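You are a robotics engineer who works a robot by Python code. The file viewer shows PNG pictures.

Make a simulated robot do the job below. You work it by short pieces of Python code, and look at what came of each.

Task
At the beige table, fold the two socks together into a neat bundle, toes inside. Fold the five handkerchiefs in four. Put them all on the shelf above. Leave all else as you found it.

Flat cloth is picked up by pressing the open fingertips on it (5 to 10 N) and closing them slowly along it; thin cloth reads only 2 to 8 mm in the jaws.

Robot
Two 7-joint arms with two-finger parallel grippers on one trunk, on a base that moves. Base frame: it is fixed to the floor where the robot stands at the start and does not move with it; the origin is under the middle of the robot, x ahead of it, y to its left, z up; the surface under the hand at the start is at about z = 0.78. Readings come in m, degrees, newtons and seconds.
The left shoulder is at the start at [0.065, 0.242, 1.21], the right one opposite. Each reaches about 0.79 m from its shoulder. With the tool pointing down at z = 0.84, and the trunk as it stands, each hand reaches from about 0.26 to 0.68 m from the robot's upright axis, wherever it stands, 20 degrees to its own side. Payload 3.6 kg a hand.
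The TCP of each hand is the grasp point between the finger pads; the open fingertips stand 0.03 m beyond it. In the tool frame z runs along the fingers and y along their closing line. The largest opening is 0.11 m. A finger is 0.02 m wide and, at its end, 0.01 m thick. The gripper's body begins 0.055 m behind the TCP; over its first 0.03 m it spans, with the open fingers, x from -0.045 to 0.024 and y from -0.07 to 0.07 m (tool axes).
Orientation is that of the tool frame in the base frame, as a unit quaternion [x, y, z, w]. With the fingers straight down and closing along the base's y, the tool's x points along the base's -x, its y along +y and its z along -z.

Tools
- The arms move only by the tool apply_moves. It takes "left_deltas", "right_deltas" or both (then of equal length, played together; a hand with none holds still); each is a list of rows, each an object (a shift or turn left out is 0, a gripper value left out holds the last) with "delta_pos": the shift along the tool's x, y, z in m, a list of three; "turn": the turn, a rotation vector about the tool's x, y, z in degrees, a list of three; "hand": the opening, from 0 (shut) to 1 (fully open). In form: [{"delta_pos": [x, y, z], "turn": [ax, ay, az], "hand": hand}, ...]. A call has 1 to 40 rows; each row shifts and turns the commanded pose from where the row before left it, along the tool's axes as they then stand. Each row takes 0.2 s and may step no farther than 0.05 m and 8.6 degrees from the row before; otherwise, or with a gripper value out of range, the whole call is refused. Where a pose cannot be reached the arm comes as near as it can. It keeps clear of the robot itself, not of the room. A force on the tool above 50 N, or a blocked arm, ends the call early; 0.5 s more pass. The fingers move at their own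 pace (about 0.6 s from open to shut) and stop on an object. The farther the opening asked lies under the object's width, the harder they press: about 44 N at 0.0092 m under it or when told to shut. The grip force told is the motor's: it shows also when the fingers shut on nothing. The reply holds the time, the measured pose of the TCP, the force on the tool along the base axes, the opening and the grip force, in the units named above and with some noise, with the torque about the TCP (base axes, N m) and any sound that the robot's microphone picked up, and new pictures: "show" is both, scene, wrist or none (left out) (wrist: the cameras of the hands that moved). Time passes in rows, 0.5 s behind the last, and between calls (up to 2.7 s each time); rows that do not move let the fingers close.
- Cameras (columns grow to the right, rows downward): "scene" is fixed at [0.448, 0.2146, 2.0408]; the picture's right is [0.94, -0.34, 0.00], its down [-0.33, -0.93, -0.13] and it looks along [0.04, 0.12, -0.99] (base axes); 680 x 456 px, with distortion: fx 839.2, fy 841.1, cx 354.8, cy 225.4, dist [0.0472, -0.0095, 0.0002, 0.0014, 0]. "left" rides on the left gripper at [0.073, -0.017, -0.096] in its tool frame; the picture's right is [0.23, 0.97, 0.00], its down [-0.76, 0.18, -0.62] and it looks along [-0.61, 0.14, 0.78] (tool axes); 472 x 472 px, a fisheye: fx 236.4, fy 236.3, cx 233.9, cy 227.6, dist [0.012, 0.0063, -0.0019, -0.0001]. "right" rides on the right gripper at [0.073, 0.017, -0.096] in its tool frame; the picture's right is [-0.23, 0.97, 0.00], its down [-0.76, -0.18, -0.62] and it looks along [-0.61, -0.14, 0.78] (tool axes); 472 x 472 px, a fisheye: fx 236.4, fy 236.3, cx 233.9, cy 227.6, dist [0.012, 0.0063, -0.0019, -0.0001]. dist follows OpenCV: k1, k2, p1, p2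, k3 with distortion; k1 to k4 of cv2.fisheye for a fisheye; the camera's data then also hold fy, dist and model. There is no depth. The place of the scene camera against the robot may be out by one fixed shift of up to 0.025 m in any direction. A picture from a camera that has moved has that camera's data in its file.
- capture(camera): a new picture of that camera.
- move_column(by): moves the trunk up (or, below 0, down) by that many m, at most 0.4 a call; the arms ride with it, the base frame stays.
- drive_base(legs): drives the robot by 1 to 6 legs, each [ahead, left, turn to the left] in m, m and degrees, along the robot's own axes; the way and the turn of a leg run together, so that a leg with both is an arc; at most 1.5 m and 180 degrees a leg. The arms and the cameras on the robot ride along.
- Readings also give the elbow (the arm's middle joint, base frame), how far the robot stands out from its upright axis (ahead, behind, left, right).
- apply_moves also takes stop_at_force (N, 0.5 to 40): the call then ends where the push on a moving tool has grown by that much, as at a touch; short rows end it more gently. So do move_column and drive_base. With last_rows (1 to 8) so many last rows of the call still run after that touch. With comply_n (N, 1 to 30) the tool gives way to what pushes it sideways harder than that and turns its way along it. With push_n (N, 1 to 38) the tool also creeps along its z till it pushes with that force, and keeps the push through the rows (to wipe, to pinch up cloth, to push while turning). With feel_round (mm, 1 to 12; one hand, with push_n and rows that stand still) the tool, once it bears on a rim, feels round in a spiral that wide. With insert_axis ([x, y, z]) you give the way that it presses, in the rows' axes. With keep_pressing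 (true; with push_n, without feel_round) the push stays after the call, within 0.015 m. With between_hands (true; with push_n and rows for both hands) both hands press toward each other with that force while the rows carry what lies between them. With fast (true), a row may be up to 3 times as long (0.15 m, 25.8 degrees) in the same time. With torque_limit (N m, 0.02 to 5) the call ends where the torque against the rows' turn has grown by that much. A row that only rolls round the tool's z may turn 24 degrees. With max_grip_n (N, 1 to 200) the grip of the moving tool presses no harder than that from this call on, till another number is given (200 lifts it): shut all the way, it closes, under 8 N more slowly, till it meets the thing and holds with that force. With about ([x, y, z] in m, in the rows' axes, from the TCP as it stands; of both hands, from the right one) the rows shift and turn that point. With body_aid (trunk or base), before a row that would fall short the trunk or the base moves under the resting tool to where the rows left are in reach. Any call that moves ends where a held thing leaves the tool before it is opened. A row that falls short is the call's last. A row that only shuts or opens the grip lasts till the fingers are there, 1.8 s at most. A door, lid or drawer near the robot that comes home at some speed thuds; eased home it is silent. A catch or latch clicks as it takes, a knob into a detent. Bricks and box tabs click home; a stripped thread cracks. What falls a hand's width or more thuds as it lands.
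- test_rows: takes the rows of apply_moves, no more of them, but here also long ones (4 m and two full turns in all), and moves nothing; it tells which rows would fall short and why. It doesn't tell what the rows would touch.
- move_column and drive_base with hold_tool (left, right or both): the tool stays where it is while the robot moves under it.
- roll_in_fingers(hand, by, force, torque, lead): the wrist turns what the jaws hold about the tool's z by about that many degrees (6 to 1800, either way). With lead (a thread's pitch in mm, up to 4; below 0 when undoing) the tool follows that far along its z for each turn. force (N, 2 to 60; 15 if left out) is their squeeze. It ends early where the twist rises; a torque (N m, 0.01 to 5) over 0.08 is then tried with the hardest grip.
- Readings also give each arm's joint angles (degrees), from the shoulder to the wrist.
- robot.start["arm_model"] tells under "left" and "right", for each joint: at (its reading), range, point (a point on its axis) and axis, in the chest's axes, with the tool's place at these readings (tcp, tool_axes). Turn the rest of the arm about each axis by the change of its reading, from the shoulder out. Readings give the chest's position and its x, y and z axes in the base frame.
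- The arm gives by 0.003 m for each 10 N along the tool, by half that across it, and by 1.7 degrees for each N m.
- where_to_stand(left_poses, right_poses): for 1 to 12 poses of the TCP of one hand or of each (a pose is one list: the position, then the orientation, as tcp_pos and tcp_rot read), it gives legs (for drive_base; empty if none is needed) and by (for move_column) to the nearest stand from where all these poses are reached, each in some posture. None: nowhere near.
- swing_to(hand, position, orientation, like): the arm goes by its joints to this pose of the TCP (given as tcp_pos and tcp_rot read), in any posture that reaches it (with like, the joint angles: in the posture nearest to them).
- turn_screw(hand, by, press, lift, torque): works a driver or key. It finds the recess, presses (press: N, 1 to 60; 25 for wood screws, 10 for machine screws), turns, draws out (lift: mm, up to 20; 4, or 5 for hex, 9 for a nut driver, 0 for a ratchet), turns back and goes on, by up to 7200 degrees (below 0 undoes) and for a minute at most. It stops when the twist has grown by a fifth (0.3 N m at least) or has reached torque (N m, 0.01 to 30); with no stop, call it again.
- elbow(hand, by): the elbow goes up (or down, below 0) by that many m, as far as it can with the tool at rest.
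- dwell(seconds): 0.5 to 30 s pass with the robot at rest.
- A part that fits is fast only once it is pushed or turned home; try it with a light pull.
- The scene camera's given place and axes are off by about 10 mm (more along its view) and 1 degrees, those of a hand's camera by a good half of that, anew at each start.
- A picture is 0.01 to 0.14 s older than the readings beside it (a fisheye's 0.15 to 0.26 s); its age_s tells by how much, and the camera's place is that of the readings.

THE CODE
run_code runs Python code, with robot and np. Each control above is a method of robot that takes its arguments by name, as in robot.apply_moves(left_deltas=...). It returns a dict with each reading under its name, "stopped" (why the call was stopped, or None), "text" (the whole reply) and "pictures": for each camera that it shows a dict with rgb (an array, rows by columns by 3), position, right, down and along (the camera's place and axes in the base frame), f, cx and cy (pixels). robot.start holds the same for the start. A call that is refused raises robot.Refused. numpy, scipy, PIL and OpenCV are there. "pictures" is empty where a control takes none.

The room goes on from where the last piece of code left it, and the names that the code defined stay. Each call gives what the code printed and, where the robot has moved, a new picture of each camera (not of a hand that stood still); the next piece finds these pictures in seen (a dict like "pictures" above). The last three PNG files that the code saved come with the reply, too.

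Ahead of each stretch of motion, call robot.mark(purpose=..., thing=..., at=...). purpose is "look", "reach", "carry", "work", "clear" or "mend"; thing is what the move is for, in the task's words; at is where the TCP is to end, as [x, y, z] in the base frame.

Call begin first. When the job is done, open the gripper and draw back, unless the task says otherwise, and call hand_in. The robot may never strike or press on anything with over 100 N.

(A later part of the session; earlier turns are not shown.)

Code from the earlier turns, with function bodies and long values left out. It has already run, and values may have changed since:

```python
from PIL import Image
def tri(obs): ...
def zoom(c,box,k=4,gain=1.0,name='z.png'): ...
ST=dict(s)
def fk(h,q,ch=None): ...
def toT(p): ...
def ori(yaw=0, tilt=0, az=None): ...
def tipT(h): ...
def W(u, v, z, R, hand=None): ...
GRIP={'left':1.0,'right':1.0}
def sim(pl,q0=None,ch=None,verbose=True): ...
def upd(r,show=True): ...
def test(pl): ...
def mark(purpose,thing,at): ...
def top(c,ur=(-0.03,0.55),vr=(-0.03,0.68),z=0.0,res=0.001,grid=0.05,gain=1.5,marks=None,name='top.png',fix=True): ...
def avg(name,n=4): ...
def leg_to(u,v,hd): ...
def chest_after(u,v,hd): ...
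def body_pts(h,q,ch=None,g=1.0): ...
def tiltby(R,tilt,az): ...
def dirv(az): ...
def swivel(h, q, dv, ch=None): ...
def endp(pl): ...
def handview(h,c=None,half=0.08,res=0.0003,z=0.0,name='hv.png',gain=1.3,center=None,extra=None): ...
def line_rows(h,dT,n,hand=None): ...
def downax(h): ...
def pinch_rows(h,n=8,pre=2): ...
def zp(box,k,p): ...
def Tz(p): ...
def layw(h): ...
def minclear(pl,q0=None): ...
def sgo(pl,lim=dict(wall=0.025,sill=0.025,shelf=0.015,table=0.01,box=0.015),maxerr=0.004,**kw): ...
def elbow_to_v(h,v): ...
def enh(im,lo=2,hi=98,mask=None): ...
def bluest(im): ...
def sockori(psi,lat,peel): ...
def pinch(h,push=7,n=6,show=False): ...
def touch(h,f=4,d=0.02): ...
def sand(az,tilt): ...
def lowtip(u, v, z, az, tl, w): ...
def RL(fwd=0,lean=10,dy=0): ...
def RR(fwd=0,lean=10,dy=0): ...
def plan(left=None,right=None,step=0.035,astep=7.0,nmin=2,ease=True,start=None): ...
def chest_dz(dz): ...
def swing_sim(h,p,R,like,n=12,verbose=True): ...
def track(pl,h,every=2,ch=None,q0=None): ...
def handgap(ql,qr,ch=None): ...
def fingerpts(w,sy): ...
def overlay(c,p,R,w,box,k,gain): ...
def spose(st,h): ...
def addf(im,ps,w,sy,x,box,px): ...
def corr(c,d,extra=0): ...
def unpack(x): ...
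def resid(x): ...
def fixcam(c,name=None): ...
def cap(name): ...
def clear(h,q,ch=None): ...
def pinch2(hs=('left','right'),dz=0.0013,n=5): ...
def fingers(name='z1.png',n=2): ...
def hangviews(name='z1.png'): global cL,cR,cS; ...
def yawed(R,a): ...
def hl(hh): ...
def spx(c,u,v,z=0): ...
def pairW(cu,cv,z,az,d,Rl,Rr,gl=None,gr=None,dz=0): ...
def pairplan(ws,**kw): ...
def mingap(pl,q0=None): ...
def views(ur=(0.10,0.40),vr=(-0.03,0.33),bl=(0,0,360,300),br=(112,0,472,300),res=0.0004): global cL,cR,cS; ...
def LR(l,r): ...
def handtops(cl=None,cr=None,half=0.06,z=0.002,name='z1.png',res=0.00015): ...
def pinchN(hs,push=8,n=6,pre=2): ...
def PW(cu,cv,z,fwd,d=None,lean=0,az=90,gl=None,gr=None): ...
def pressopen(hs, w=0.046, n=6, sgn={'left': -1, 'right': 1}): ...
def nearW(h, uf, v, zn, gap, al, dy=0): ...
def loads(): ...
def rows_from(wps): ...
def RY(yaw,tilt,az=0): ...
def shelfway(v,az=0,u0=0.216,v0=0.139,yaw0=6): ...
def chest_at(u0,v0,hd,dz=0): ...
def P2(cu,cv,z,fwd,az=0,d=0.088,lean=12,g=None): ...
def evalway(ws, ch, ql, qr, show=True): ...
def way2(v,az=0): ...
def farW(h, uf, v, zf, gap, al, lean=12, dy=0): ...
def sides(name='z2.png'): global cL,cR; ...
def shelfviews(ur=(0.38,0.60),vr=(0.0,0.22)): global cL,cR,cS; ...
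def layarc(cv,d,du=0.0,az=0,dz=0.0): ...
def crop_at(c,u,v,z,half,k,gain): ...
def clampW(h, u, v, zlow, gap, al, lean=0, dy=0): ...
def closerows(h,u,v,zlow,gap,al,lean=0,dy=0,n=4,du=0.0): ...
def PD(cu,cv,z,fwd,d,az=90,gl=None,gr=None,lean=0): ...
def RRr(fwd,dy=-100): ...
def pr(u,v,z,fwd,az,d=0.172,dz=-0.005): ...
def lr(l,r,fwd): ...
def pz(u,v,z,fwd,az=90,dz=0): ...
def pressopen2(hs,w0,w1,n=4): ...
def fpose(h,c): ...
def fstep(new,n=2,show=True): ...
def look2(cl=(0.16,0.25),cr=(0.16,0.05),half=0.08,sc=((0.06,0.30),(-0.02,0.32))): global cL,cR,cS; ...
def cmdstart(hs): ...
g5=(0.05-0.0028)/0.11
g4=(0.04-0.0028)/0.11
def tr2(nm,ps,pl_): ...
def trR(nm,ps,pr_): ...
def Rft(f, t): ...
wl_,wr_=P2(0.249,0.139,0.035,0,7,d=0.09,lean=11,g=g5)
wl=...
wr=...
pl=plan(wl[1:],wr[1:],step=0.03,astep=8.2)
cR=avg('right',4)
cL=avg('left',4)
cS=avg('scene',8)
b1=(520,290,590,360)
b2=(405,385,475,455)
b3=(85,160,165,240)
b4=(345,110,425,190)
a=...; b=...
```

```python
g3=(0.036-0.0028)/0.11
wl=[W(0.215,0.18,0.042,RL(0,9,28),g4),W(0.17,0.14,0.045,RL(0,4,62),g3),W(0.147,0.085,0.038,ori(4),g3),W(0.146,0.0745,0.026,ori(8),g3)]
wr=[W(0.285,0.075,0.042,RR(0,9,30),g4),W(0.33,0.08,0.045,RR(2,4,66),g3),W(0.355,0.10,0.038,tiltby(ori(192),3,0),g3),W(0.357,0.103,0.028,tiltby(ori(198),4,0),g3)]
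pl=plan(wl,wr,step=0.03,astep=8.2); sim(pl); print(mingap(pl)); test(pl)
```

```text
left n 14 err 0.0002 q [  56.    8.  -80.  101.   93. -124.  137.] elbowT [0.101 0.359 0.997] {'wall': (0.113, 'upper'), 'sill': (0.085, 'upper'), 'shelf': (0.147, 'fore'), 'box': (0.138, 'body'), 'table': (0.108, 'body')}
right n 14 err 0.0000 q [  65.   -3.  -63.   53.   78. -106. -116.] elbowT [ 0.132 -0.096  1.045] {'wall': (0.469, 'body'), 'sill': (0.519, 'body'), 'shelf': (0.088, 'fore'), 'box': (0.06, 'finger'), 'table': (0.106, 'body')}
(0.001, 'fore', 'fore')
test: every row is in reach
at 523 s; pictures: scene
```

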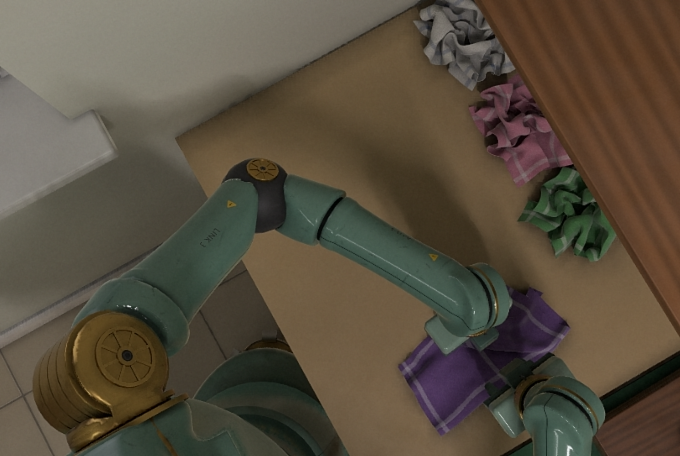

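```python
wl=[W(0.215,0.18,0.042,RL(0,11,28),g4),W(0.17,0.14,0.045,RL(0,12,62),g3),W(0.147,0.085,0.038,RL(0,13,94),g3),W(0.146,0.0745,0.026,RL(0,13,98),g3)]
wr=[W(0.285,0.075,0.042,RR(0,9,30),g4),W(0.33,0.08,0.045,RR(0,5,66),g3),W(0.355,0.10,0.038,RR(0,1,102),g3),W(0.357,0.103,0.028,RR(0,0,108),g3)]
pl=plan(wl,wr,step=0.03,astep=8.2); sim(pl); print(mingap(pl)); test(pl)
```

```text
left n 14 err 0.0001 q [  47.    6.  -78.  107.   79. -136.  143.] elbowT [0.067 0.35  0.963] {'wall': (0.108, 'upper'), 'sill': (0.077, 'upper'), 'shelf': (0.147, 'fore'), 'box': (0.159, 'body'), 'table': (0.103, 'body')}
right n 14 err 0.0000 q [  67.   -6.  -61.   45.   81. -107. -120.] elbowT [ 0.136 -0.081  1.056] {'wall': (0.469, 'body'), 'sill': (0.519, 'body'), 'shelf': (0.087, 'fore'), 'box': (0.06, 'finger'), 'table': (0.11, 'body')}
(0.018, 'fore', 'fore')
test: every row is in reach
at 523 s; pictures: scene
```

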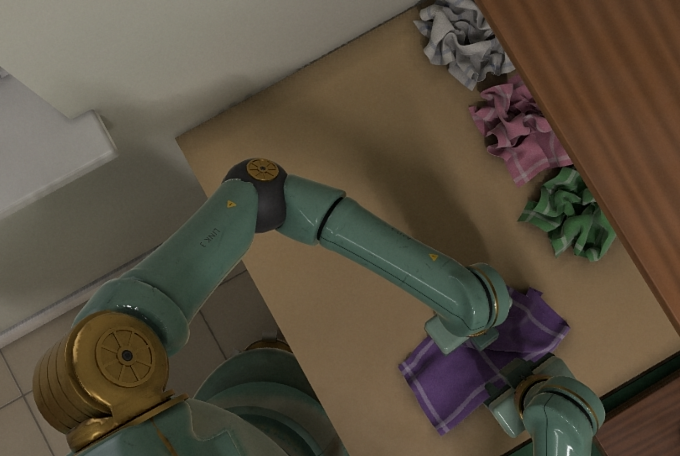

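```python
mark('reach','purple handkerchief',wl[-1][0])
sgo(pl)
cR=avg('right',3); cL=avg('left',3)
handtops(half=0.05,z=0.012,res=0.000125)
Image.fromarray(np.hstack([zoom(cL,(110,80,370,260),3.5,2.0,None),zoom(cR,(110,80,370,260),3.5,1.8,None)])).save('z2.png')
```

```text
| left joints allow a turn about the tool's z of: [320.0, -50.0]
  | right joints allow a turn about the tool's z of: [300.0, -50.0]
  | stops so far: 1
left tip [0.146  0.0747 0.0263] w 0.0331 F [-0.3, -0.6, 0.2] elbowT [0.067 0.349 0.963] q [47, 6, -78, 107, 80, -136, 143]
right tip [0.3574 0.1031 0.0278] w 0.0335 F [0.1, 0.2, 0.4] elbowT [ 0.135 -0.08   1.057] q [67, -6, -61, 45, 81, -107, -120]
at 527 s; pictures: scene, right, left, z1.png, z2.png
```

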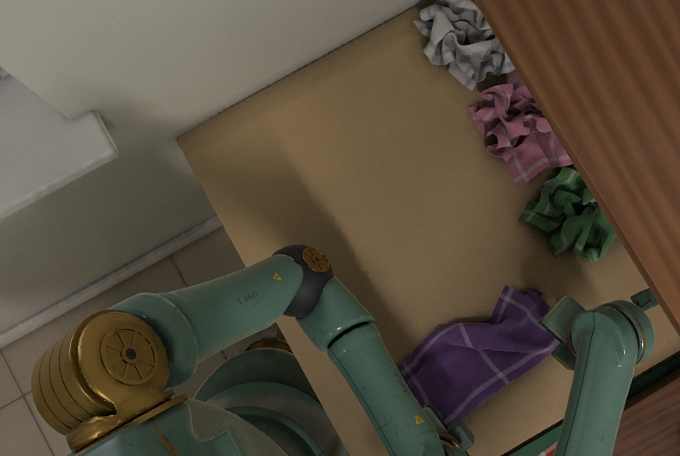

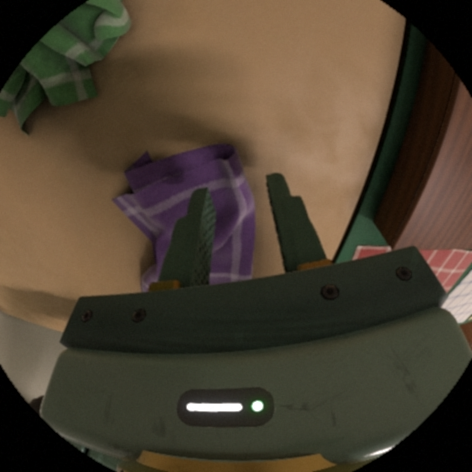

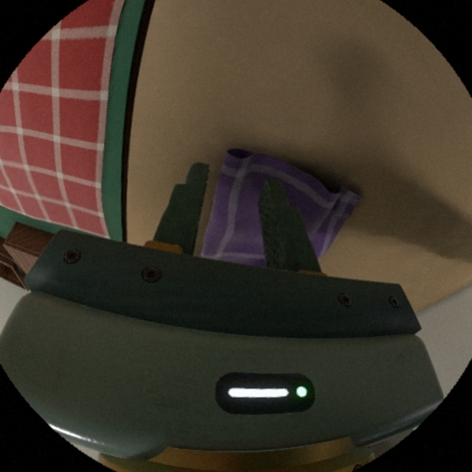

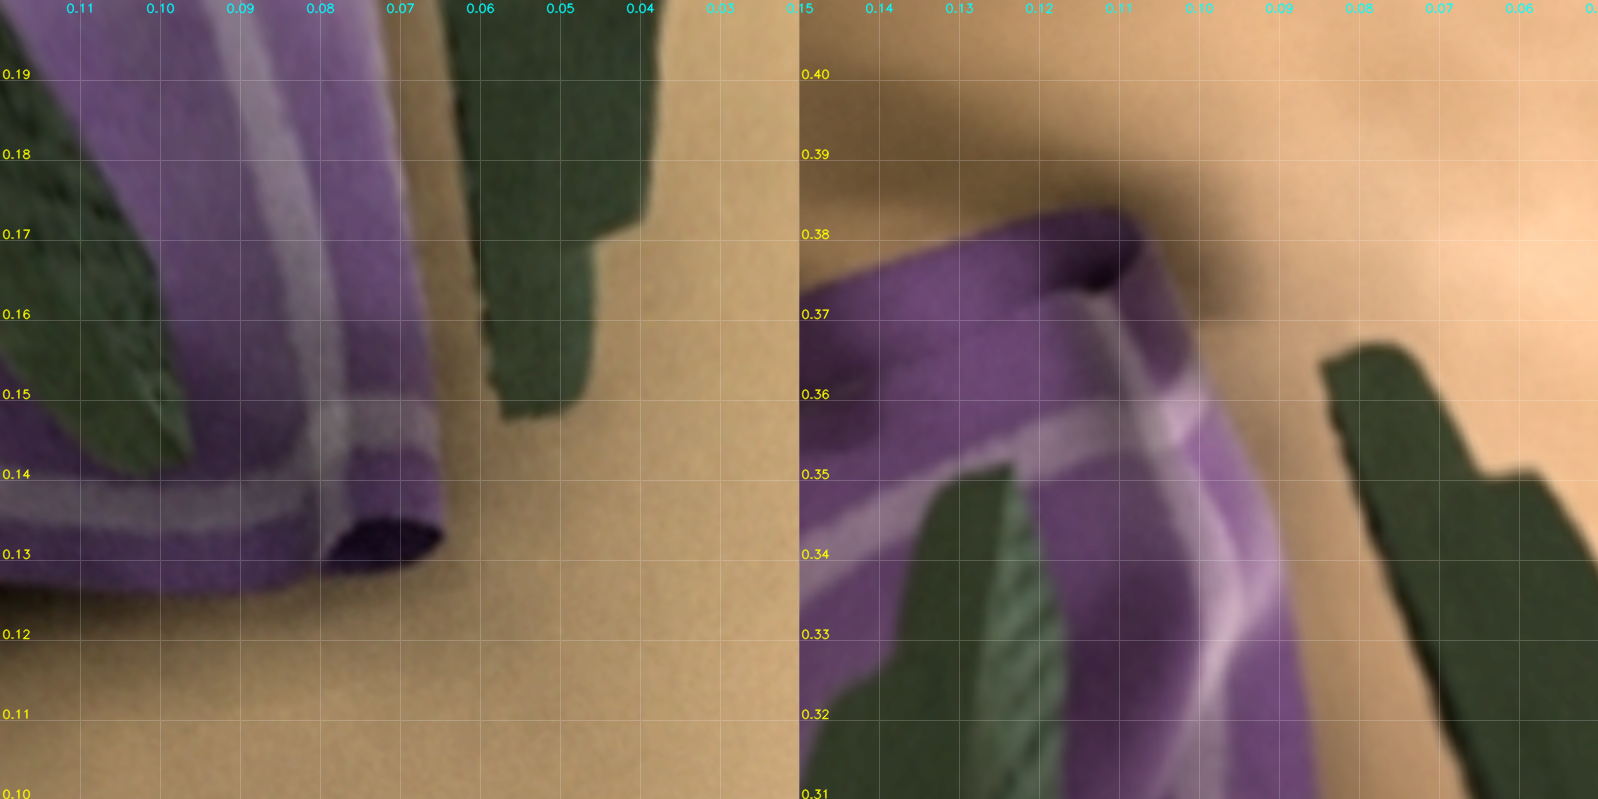

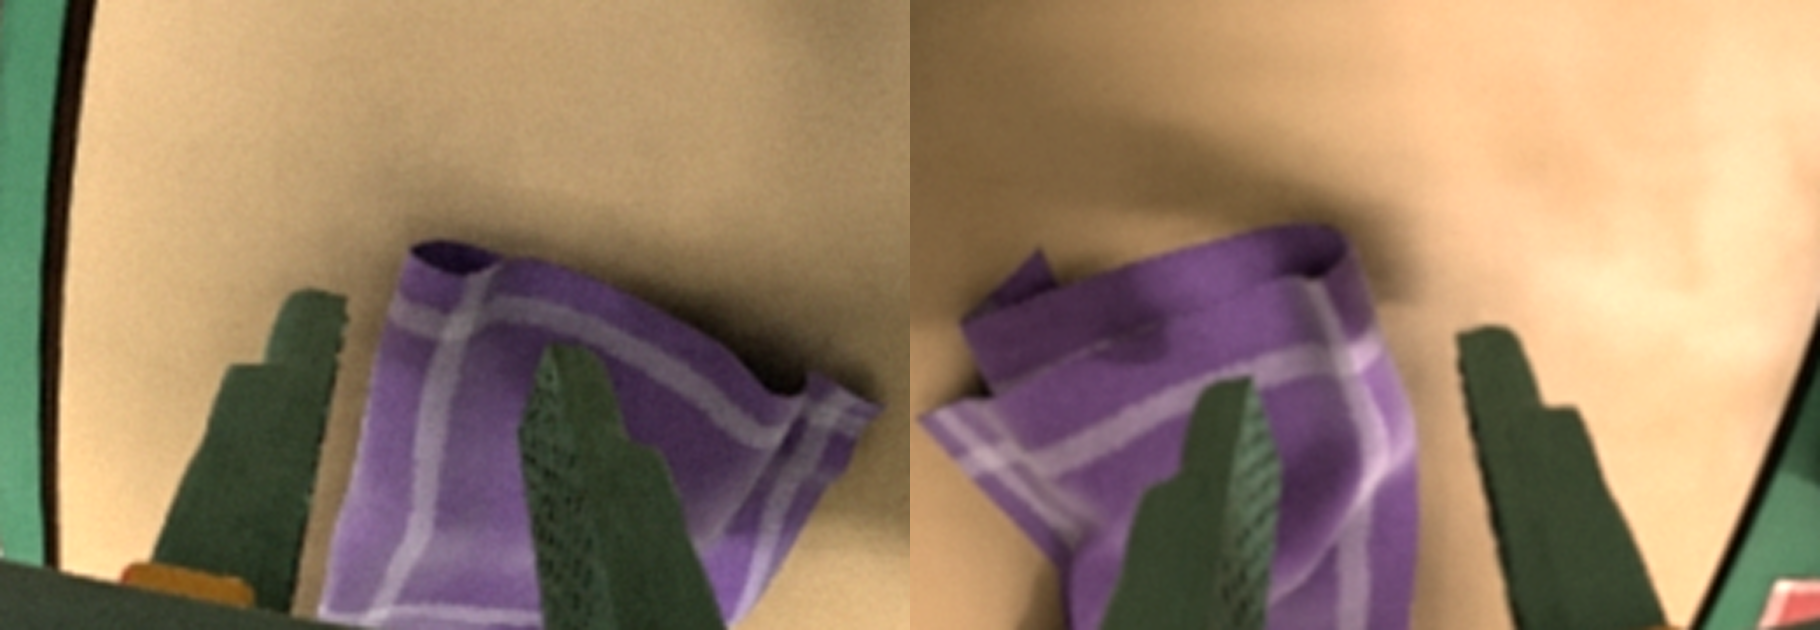

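```python
wl=[W(0.1435,0.0735,0.0055,RL(0,13,98))]; wr=[W(0.360,0.106,0.0028,RR(0,0,111))]
pl=plan(wl,wr,step=0.009,nmin=3)
for h in pl: pl[h]['rows']+=[{'delta_pos':[0,0,0.00005],'hand':x} for x in (0.22,0.14,0.06,0.0)]+[{'hand':0.0}]
t0=ST['time']; sgo(pl); GRIP['left']=GRIP['right']=0.0; print(ST['time']-t0)
sides()
```

```text
| left joints allow a turn about the tool's z of: [320.0, -60.0]
  | right joints allow a turn about the tool's z of: [300.0, -40.0]
  | stops so far: 1
left tip [0.1442 0.0729 0.006 ] w 0.0019 F [0.7, 0.4, 0.9] elbowT [0.059 0.351 0.956] q [45, 7, -79, 105, 73, -131, 139]
right tip [0.3603 0.1058 0.0029] w 0.0019 F [-0.4, -0.4, 1.3] elbowT [ 0.131 -0.067  1.056] q [67, -9, -62, 38, 77, -100, -128]
7.899999999999977
at 535 s; pictures: scene, right, left, z2.png
```

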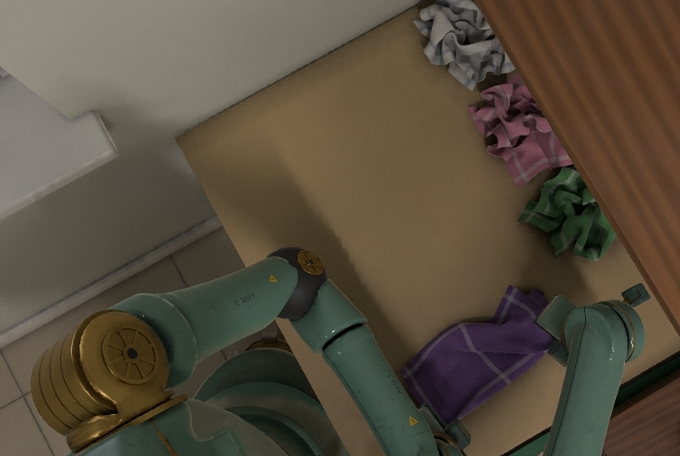

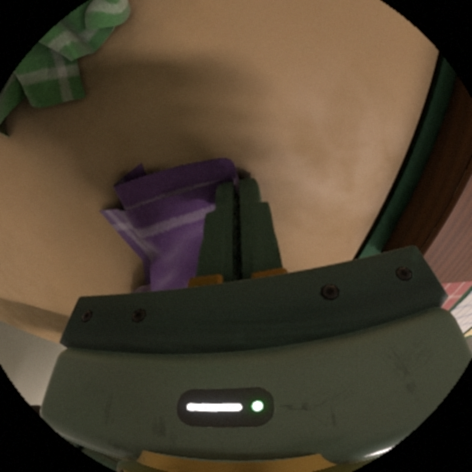

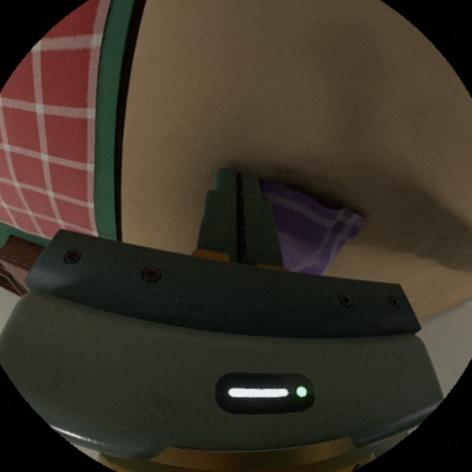

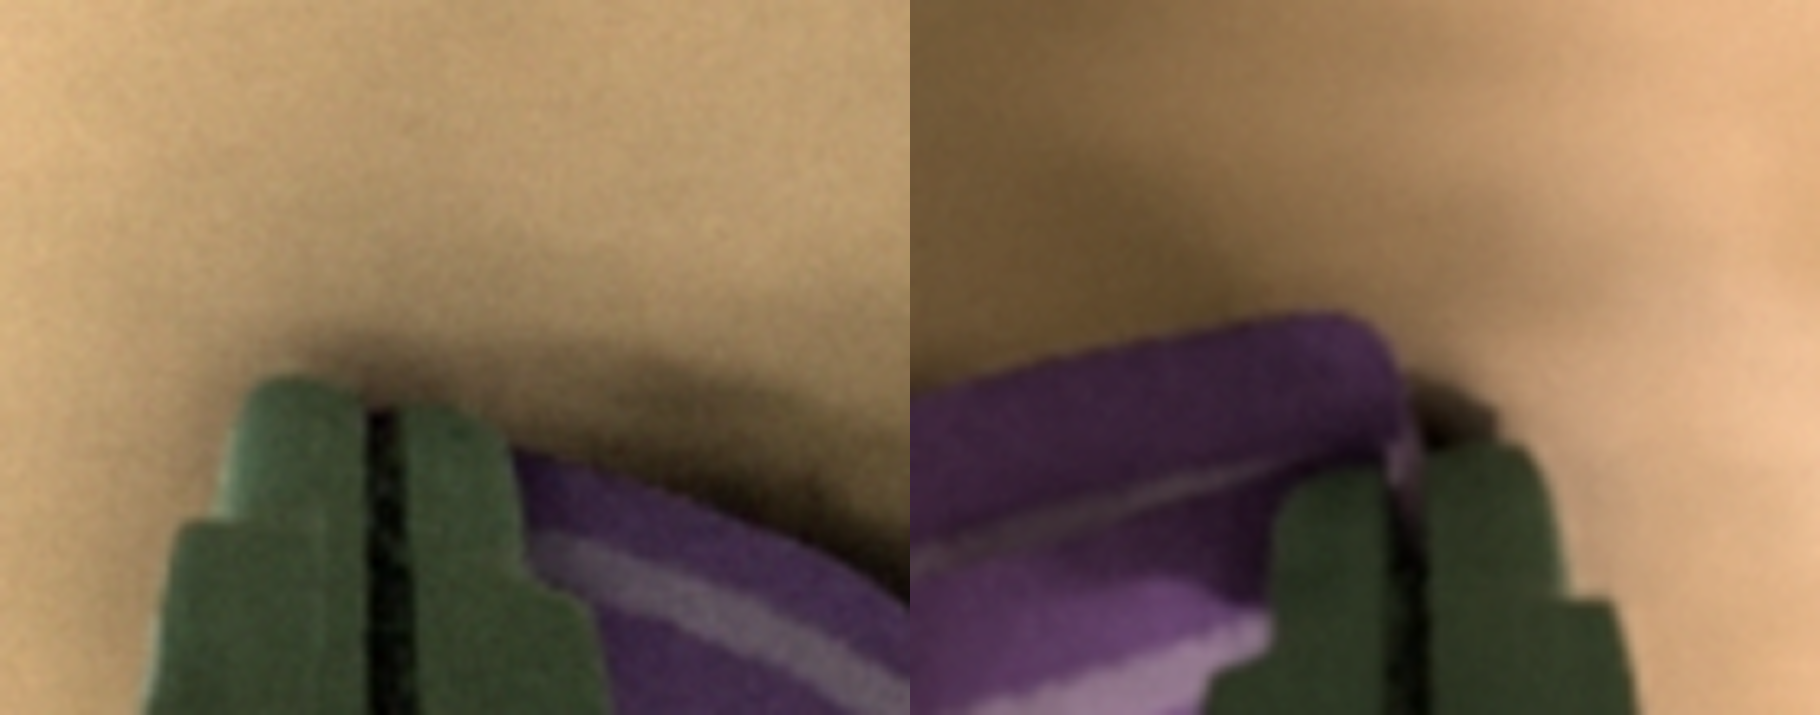

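```python
d=0.217
def PL(cu,cv,z,fwd,az,ll=8,lr_=0,dyr=0,g=None): return pairW(cu,cv,z,az,d,RL(fwd,ll,az-90),RR(fwd,lr_,az-90+dyr),g,g)
ws=[PL(0.25,0.092,0.03,0,186,13,0,8),PL(0.225,0.115,0.075,0,165,12,0,3),PL(0.17,0.135,0.12,-5,128,10),PL(0.08,0.142,0.135,-22,97),PL(-0.022,0.14,0.125,-41,90),PL(-0.035,0.138,0.09,-42,90),PL(-0.035,0.138,0.045,-42,90)]
pl=plan([w[0] for w in ws],[w[1] for w in ws],step=0.034,astep=8.2); sim(pl); print(mingap(pl)); test(pl)
```

```text
left n 23 err 0.0000 q [  29.   41.  -57.  124.  131. -133.   35.] elbowT [-0.031  0.529  0.971] {'wall': (0.037, 'upper'), 'sill': (-0.022, 'upper'), 'shelf': (0.178, 'fore'), 'box': (0.152, 'body'), 'table': (0.058, 'body')}
right n 23 err 0.0000 q [  55.   27.  -87.  116.  127. -113.   36.] elbowT [ 0.077 -0.258  1.004] {'wall': (0.466, 'body'), 'sill': (0.502, 'body'), 'shelf': (0.055, 'fore'), 'box': (0.062, 'body'), 'table': (0.06, 'body')}
(0.011, 'fore', 'fore')
test: every row is in reach
at 535 s; pictures: scene
```

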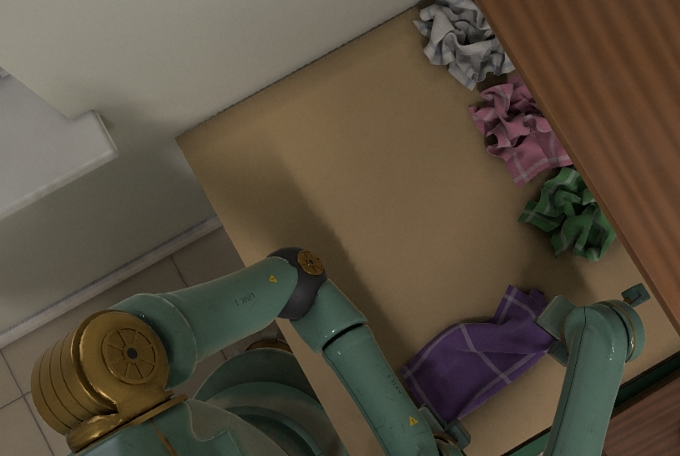

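```python
def mk(ll,zend=0.055,cv=0.132):
    ws=[PL(0.25,0.094,0.03,0,184,13,0,8),PL(0.225,0.118,0.075,0,160,10,0,3),PL(0.17,0.132,0.12,-5,125,5+ll/2),PL(0.08,cv,0.135,-22,96,ll),PL(-0.022,cv,0.125,-41,90,ll),PL(-0.035,cv,0.09,-42,90,ll),PL(-0.035,cv,zend,-42,90,ll),PL(0.0,cv,0.04,-41,90,ll),PL(0.1,cv+0.005,0.03,-40,90,ll),PL(0.215,cv+0.01,0.02,-36,90,ll)]
    return ws
for ll in (0,-6):
    ws=mk(ll); pl=plan([w[0] for w in ws],[w[1] for w in ws],step=0.034,astep=8.2); print(ll); sim(pl); print(mingap(pl))
ws=mk(0); pl=plan([w[0] for w in ws],[w[1] for w in ws],step=0.034,astep=8.2); track(pl,'left',every=3)
q=np.array(ST['left_joint angles']); 
for dv in (0.005,):
    pass
```

```text
0
left n 31 err 0.0000 q [  56.   16.  -57.   65.  137. -156.   19.] elbowT [0.103 0.408 1.01 ] {'wall': (0.061, 'upper'), 'sill': (0.013, 'upper'), 'shelf': (0.153, 'fore'), 'box': (0.152, 'body'), 'table': (0.046, 'body')}
right n 31 err 0.0000 q [  67.    8.  -78.   56.  135. -130.    5.] elbowT [ 0.136 -0.156  1.047] {'wall': (0.466, 'body'), 'sill': (0.509, 'body'), 'shelf': (0.057, 'fore'), 'box': (0.028, 'body'), 'table': (0.046, 'body')}
(0.011, 'fore', 'fore')
-6
left n 31 err 0.0000 q [  58.   14.  -61.   63.  140. -162.   24.] elbowT [0.11  0.395 1.015] {'wall': (0.07, 'upper'), 'sill': (0.037, 'upper'), 'shelf': (0.154, 'fore'), 'box': (0.152, 'body'), 'table': (0.043, 'body')}
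right n 31 err 0.0000 q [  67.    8.  -78.   56.  135. -130.    5.] elbowT [ 0.136 -0.156  1.047] {'wall': (0.466, 'body'), 'sill': (0.509, 'body'), 'shelf': (0.057, 'fore'), 'box': (0.028, 'body'), 'table': (0.046, 'body')}
(0.011, 'fore', 'fore')
0 [  45.    7.  -79.  105.   73. -130.  138.] [0.059 0.351 0.956] 0.165 0.229 0.0
3 [  48.   12.  -77.  116.   84. -138.  137.] [0.07  0.382 0.968] 0.144 0.198 0.0
6 [  50.   24.  -73.  129.   93. -137.  119.] [0.068 0.445 0.987] 0.098 0.135 0.0
9 [  51.   34.  -65.  136.  105. -135.   95.] [0.059 0.494 1.008] 0.059 0.086 0.0
12 [  52.   38.  -59.  135.  119. -135.   73.] [0.055 0.517 1.025] 0.042 0.063 0.0
15 [  57.   39.  -62.  130.  138. -139.   57.] [0.068 0.518 1.041] 0.054 0.062 0.0
18 [  55.   38.  -67.  128.  149. -137.   54.] [0.064 0.515 1.032] 0.05 0.065 0.0
21 [  42.   38.  -68.  127.  142. -137.   49.] [0.022 0.513 0.991] 0.019 0.067 0.0
24 [  42.   33.  -65.  111.  139. -142.   39.] [0.027 0.493 0.979] 0.037 0.087 0.0
27 [  50.   27.  -63.   91.  143. -148.   31.] [0.067 0.463 0.995] 0.086 0.117 0.0
30 [  56.   18.  -58.   68.  139. -155.   21.] [0.099 0.417 1.008] 0.129 0.163 0.0
at 535 s; pictures: none, as the robot has not moved
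```

```python
ws=[PL(0.25,0.094,0.03,0,184,13,0,8),PL(0.228,0.118,0.075,0,160,11,0,3),PL(0.18,0.132,0.12,-3,125,6),PL(0.13,0.134,0.14,-14,93,0)]
pl=plan([w[0] for w in ws],[w[1] for w in ws],step=0.032,astep=8.2); sim(pl); print(mingap(pl))
mark('mend','purple handkerchief',ws[-1][1][0])
sgo(pl)
for _ in range(2): cap('scene')
cS=avg('scene',3); cL=avg('left',3); cR=avg('right',3)
Image.fromarray(np.hstack([zoom(cL,(120,40,400,260),3.4,2.0,None),zoom(cR,(80,40,360,260),3.4,1.7,None)])).save('z1.png')
```

```text
left n 16 err 0.0000 q [  62.   37.  -63.  123.  138. -142.   50.] elbowT [0.086 0.508 1.055] {'wall': (0.062, 'upper'), 'sill': (0.045, 'upper'), 'shelf': (0.142, 'fore'), 'box': (0.152, 'body'), 'table': (0.083, 'body')}
right n 16 err 0.0000 q [  76.   27.  -79.  115.  131. -125.   38.] elbowT [ 0.137 -0.254  1.098] {'wall': (0.466, 'body'), 'sill': (0.526, 'body'), 'shelf': (0.056, 'fore'), 'box': (0.062, 'body'), 'table': (0.084, 'body')}
(0.011, 'fore', 'fore')
  | left joints allow a turn about the tool's z of: [240.0, -180.0]
  | right joints allow a turn about the tool's z of: [190.0, -230.0]
  | stops so far: 1
left tip [0.1233 0.2432 0.139 ] w 0.0019 F [0.3, -0.3, -0.4] elbowT [0.087 0.512 1.06 ] q [63, 37, -64, 124, 137, -139, 48]
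right tip [0.1355 0.0238 0.1392] w 0.0019 F [-0.3, 0.2, 0.3] elbowT [ 0.138 -0.257  1.103] q [77, 27, -80, 115, 130, -123, 37]
at 539 s; pictures: scene, right, left, z1.png
```

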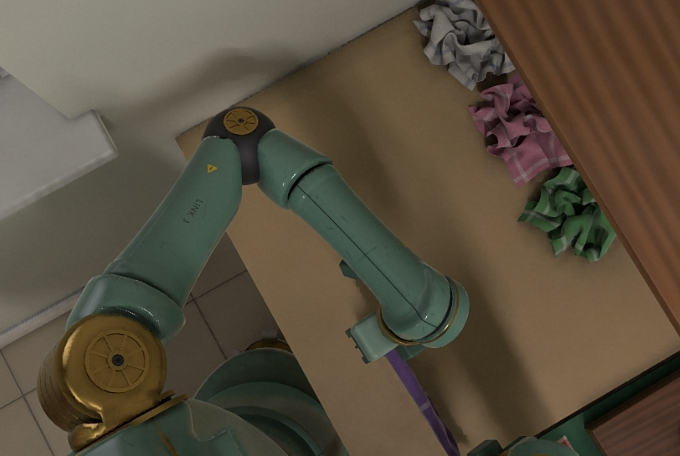

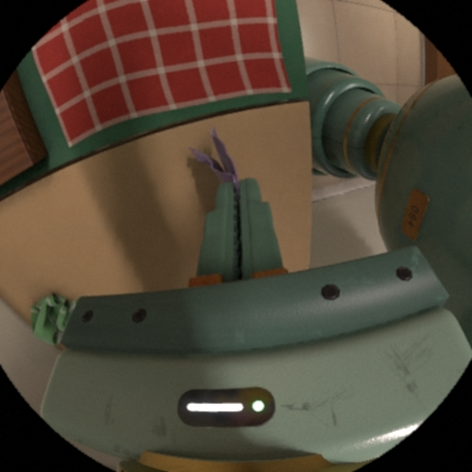

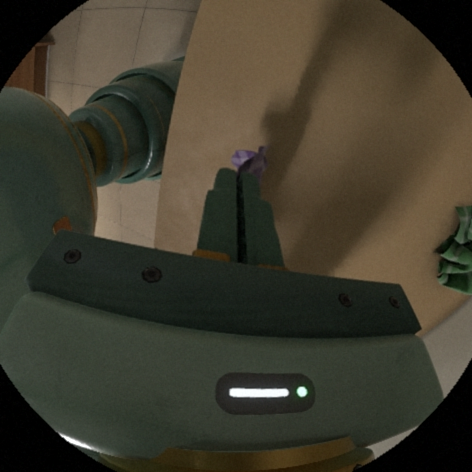

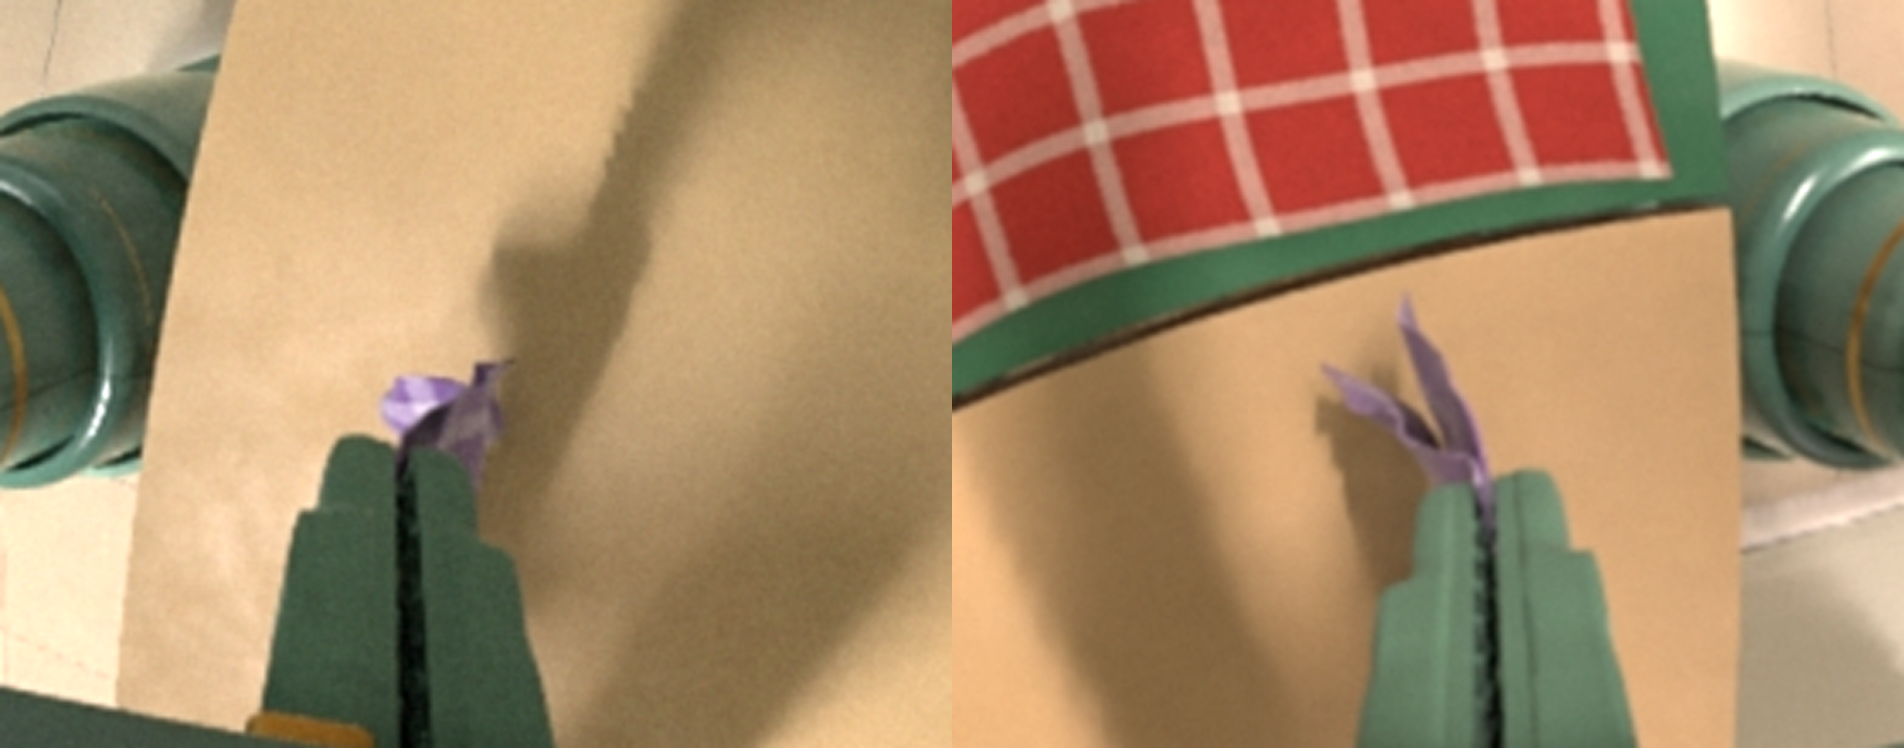

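```python
cv=0.134
ws=[PL(0.05,cv,0.135,-29,90,0),PL(-0.022,cv,0.125,-41,90,0),PL(-0.035,cv,0.09,-42,90,0),PL(-0.035,cv,0.05,-42,90,0),PL(0.0,cv,0.036,-41,90,0),PL(0.1,cv+0.008,0.027,-40,90,0),PL(0.21,cv+0.016,0.018,-36,90,0)]
pl=plan([w[0] for w in ws],[w[1] for w in ws],step=0.028,astep=8.2)
q=np.array(ST['left_joint angles'],float)
for dv in (0.012,0.016,0.018):
    q2=swivel('left',q,dv); print(dv,toT(fk('left',q2)[2][3]).round(3)); sim({'left':pl['left']},q0={'left':q2})
```

```text
0.012 [0.101 0.524 1.105]
left n 19 err 0.0001 q [  66.   22.  -78.   67.  136. -131.    3.] elbowT [0.122 0.435 1.048] {'wall': (0.051, 'upper'), 'sill': (0.035, 'upper'), 'shelf': (0.143, 'fore'), 'box': (0.23, 'body'), 'table': (0.044, 'body')}
0.016 [0.111 0.528 1.146]
left n 19 err 0.0001 q [  73.   23.  -91.   67.  139. -120.   -5.] elbowT [0.135 0.438 1.075] {'wall': (0.051, 'upper'), 'sill': (0.064, 'upper'), 'shelf': (0.143, 'fore'), 'box': (0.23, 'body'), 'table': (0.044, 'body')}
0.018 [0.112 0.528 1.15 ]
left n 19 err 0.0001 q [  74.   23.  -92.   67.  140. -119.   -5.] elbowT [0.136 0.438 1.077] {'wall': (0.052, 'upper'), 'sill': (0.067, 'upper'), 'shelf': (0.143, 'fore'), 'box': (0.23, 'body'), 'table': (0.044, 'body')}
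at 539 s; pictures: none, as the robot has not moved
```

```python
mark('mend','purple handkerchief',ws[-1][1][0])
upd(robot.elbow(hand='left',by=0.07),False)
pl=plan([w[0] for w in ws],[w[1] for w in ws],step=0.026,astep=8.2); sim(pl); test(pl)
sgo(pl)
views((0.04,0.30),(-0.02,0.32),bl=(0,0,360,300),br=(112,0,472,300))
```

```text
left n 21 err 0.0001 q [  71.   23.  -87.   67.  138. -124.   -2.] elbowT [0.13  0.438 1.065] {'wall': (0.051, 'upper'), 'sill': (0.052, 'upper'), 'shelf': (0.143, 'fore'), 'box': (0.23, 'body'), 'table': (0.044, 'body')}
right n 21 err 0.0002 q [  67.    8.  -79.   57.  135. -129.    6.] elbowT [ 0.137 -0.153  1.046] {'wall': (0.556, 'fore'), 'sill': (0.507, 'body'), 'shelf': (0.131, 'fore'), 'box': (0.035, 'body'), 'table': (0.044, 'body')}
test: every row is in reach
  | left joints allow a turn about the tool's z of: [190.0, -200.0]
  | right joints allow a turn about the tool's z of: [190.0, -200.0]
  | stops so far: 1
left tip [0.2105 0.2577 0.0183] w 0.0019 F [0.7, -0.3, -0.7] elbowT [0.132 0.437 1.068] q [71, 23, -87, 67, 138, -123, -3]
right tip [0.21   0.0421 0.0183] w 0.0019 F [0.1, -0.6, 0.4] elbowT [ 0.137 -0.154  1.047] q [67, 8, -80, 57, 134, -128, 5]
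at 545 s; pictures: scene, right, left, z1.png, top.png
```

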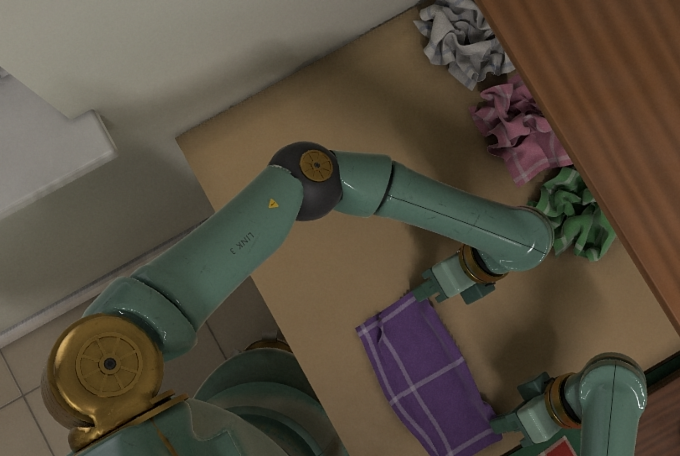

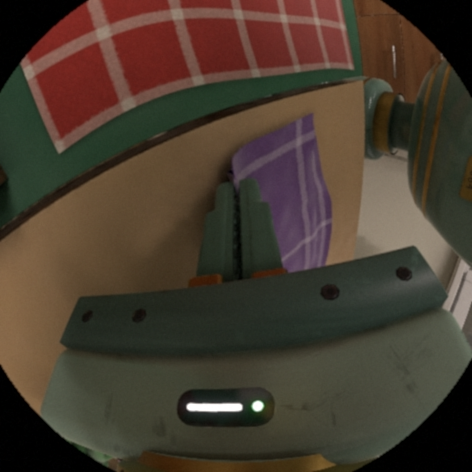

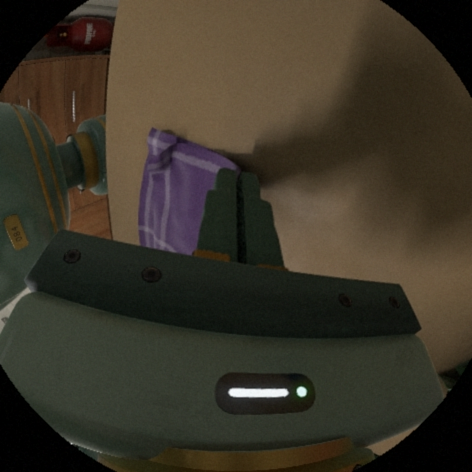

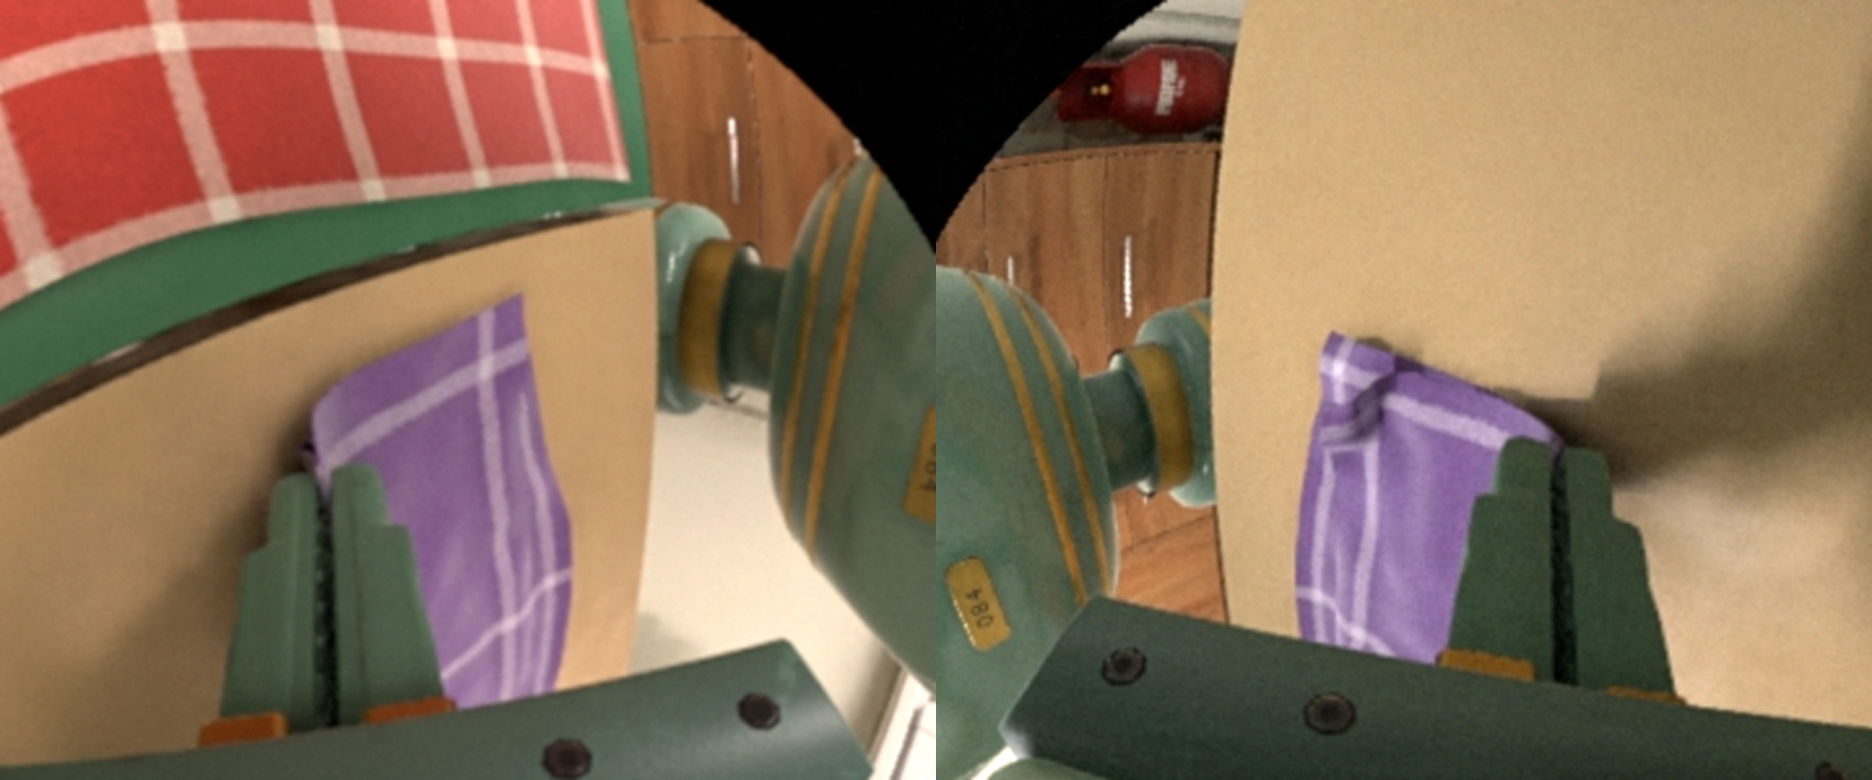

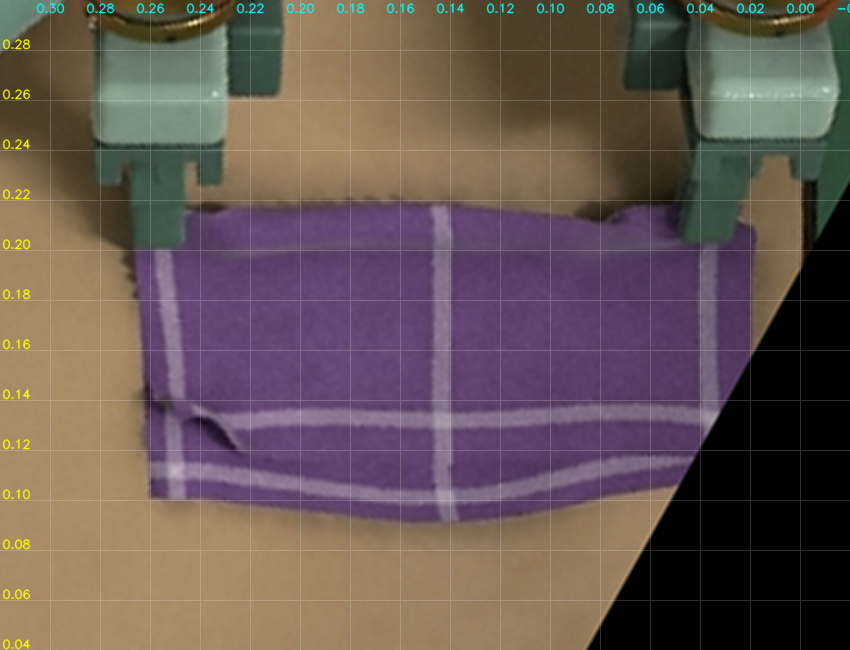

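```python
cS=avg('scene',10); cL=avg('left',10)
a=top(cS,(0.085,0.175),(0.19,0.28),z=0.004,res=0.0001,grid=0.01,gain=2.6,name=None,fix=False)[:880]
b=zoom(cL,(130,118,210,198),11,2.6,None)
Image.fromarray(np.hstack([a,b])).save('z1.png')
```

```text
at 545 s; pictures: z1.png
```

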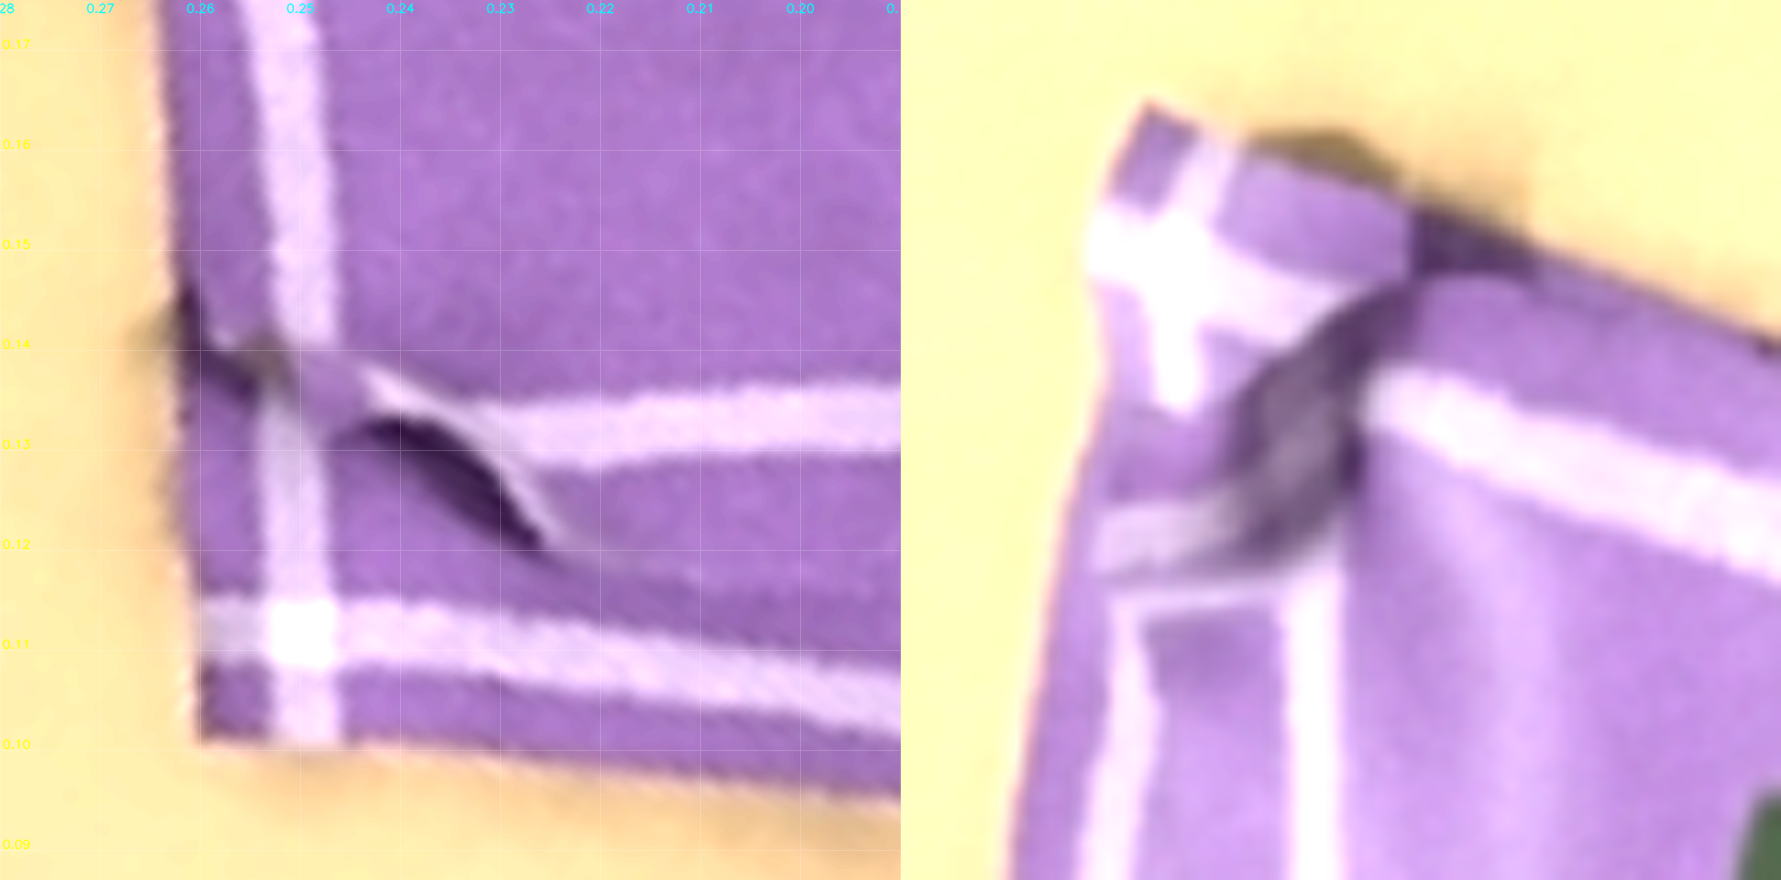

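```python
w1=PL(0.212,0.15,0.012,-36,90,0); 
wl=[w1[0],W(0.216,0.2585,0.016,RL(-36,0,0),0.17),W(0.228,0.257,0.04,RL(-28,0,5),0.17),W(0.19,0.24,0.04,RL(-10,0,35),0.05),W(0.158,0.232,0.012,ori(-33),0.0),W(0.150,0.236,0.0048,ori(-30),0.0),W(0.130,0.246,0.0042,ori(-30),0.0)]
wr=[w1[1],W(0.216,0.0415,0.016,RR(-36,0,0),0.17),W(0.228,0.043,0.04,RR(-28,0,5),0.17),W(0.235,0.055,0.05,RR(-12,2,32),0.3),W(0.235,0.07,0.05,RR(-3,5,55),g5),W(0.234,0.074,0.05,RR(-2,6,58),g5),W(0.23,0.085,0.05,RR(0,8,68),g5)]
pl=plan(wl,wr,step=0.018,astep=8.2); sim(pl); print(mingap(pl)); test(pl)
for i,(p,R,g) in enumerate(zip(pl['left']['p'],pl['left']['R'],pl['left']['g'])): print(i,Tz(p+0.03*R[:,2]).round(3),round(g,2))
```

```text
left n 14 err 0.0002 q [ 67.  41. -96. 121.  85. -97.  84.] elbowT [0.081 0.524 1.066] {'wall': (0.056, 'upper'), 'sill': (0.067, 'upper'), 'shelf': (0.118, 'fore'), 'box': (0.23, 'body'), 'table': (0.038, 'body')}
right n 14 err 0.0002 q [  60.   12.  -68.   88.  103. -124.  -48.] elbowT [ 0.117 -0.178  1.019] {'wall': (0.486, 'body'), 'sill': (0.497, 'body'), 'shelf': (0.108, 'fore'), 'box': (0.034, 'body'), 'table': (0.038, 'body')}
(0.069, 'body', 'body')
test: every row is in reach
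0 [0.211 0.258 0.018] 0.0
1 [0.212 0.258 0.012] 0.0
2 [0.22  0.258 0.023] 0.17
3 [0.228 0.257 0.039] 0.17
4 [0.226 0.255 0.04 ] 0.15
5 [0.219 0.252 0.04 ] 0.12
6 [0.209 0.247 0.04 ] 0.1
7 [0.198 0.243 0.04 ] 0.07
8 [0.189 0.24  0.04 ] 0.05
9 [0.179 0.236 0.035] 0.03
10 [0.17  0.233 0.024] 0.02
11 [0.159 0.232 0.013] 0.0
12 [0.148 0.237 0.005] 0.0
13 [0.136 0.243 0.004] 0.0
14 [0.13  0.246 0.004] 0.0
at 545 s; pictures: scene
```

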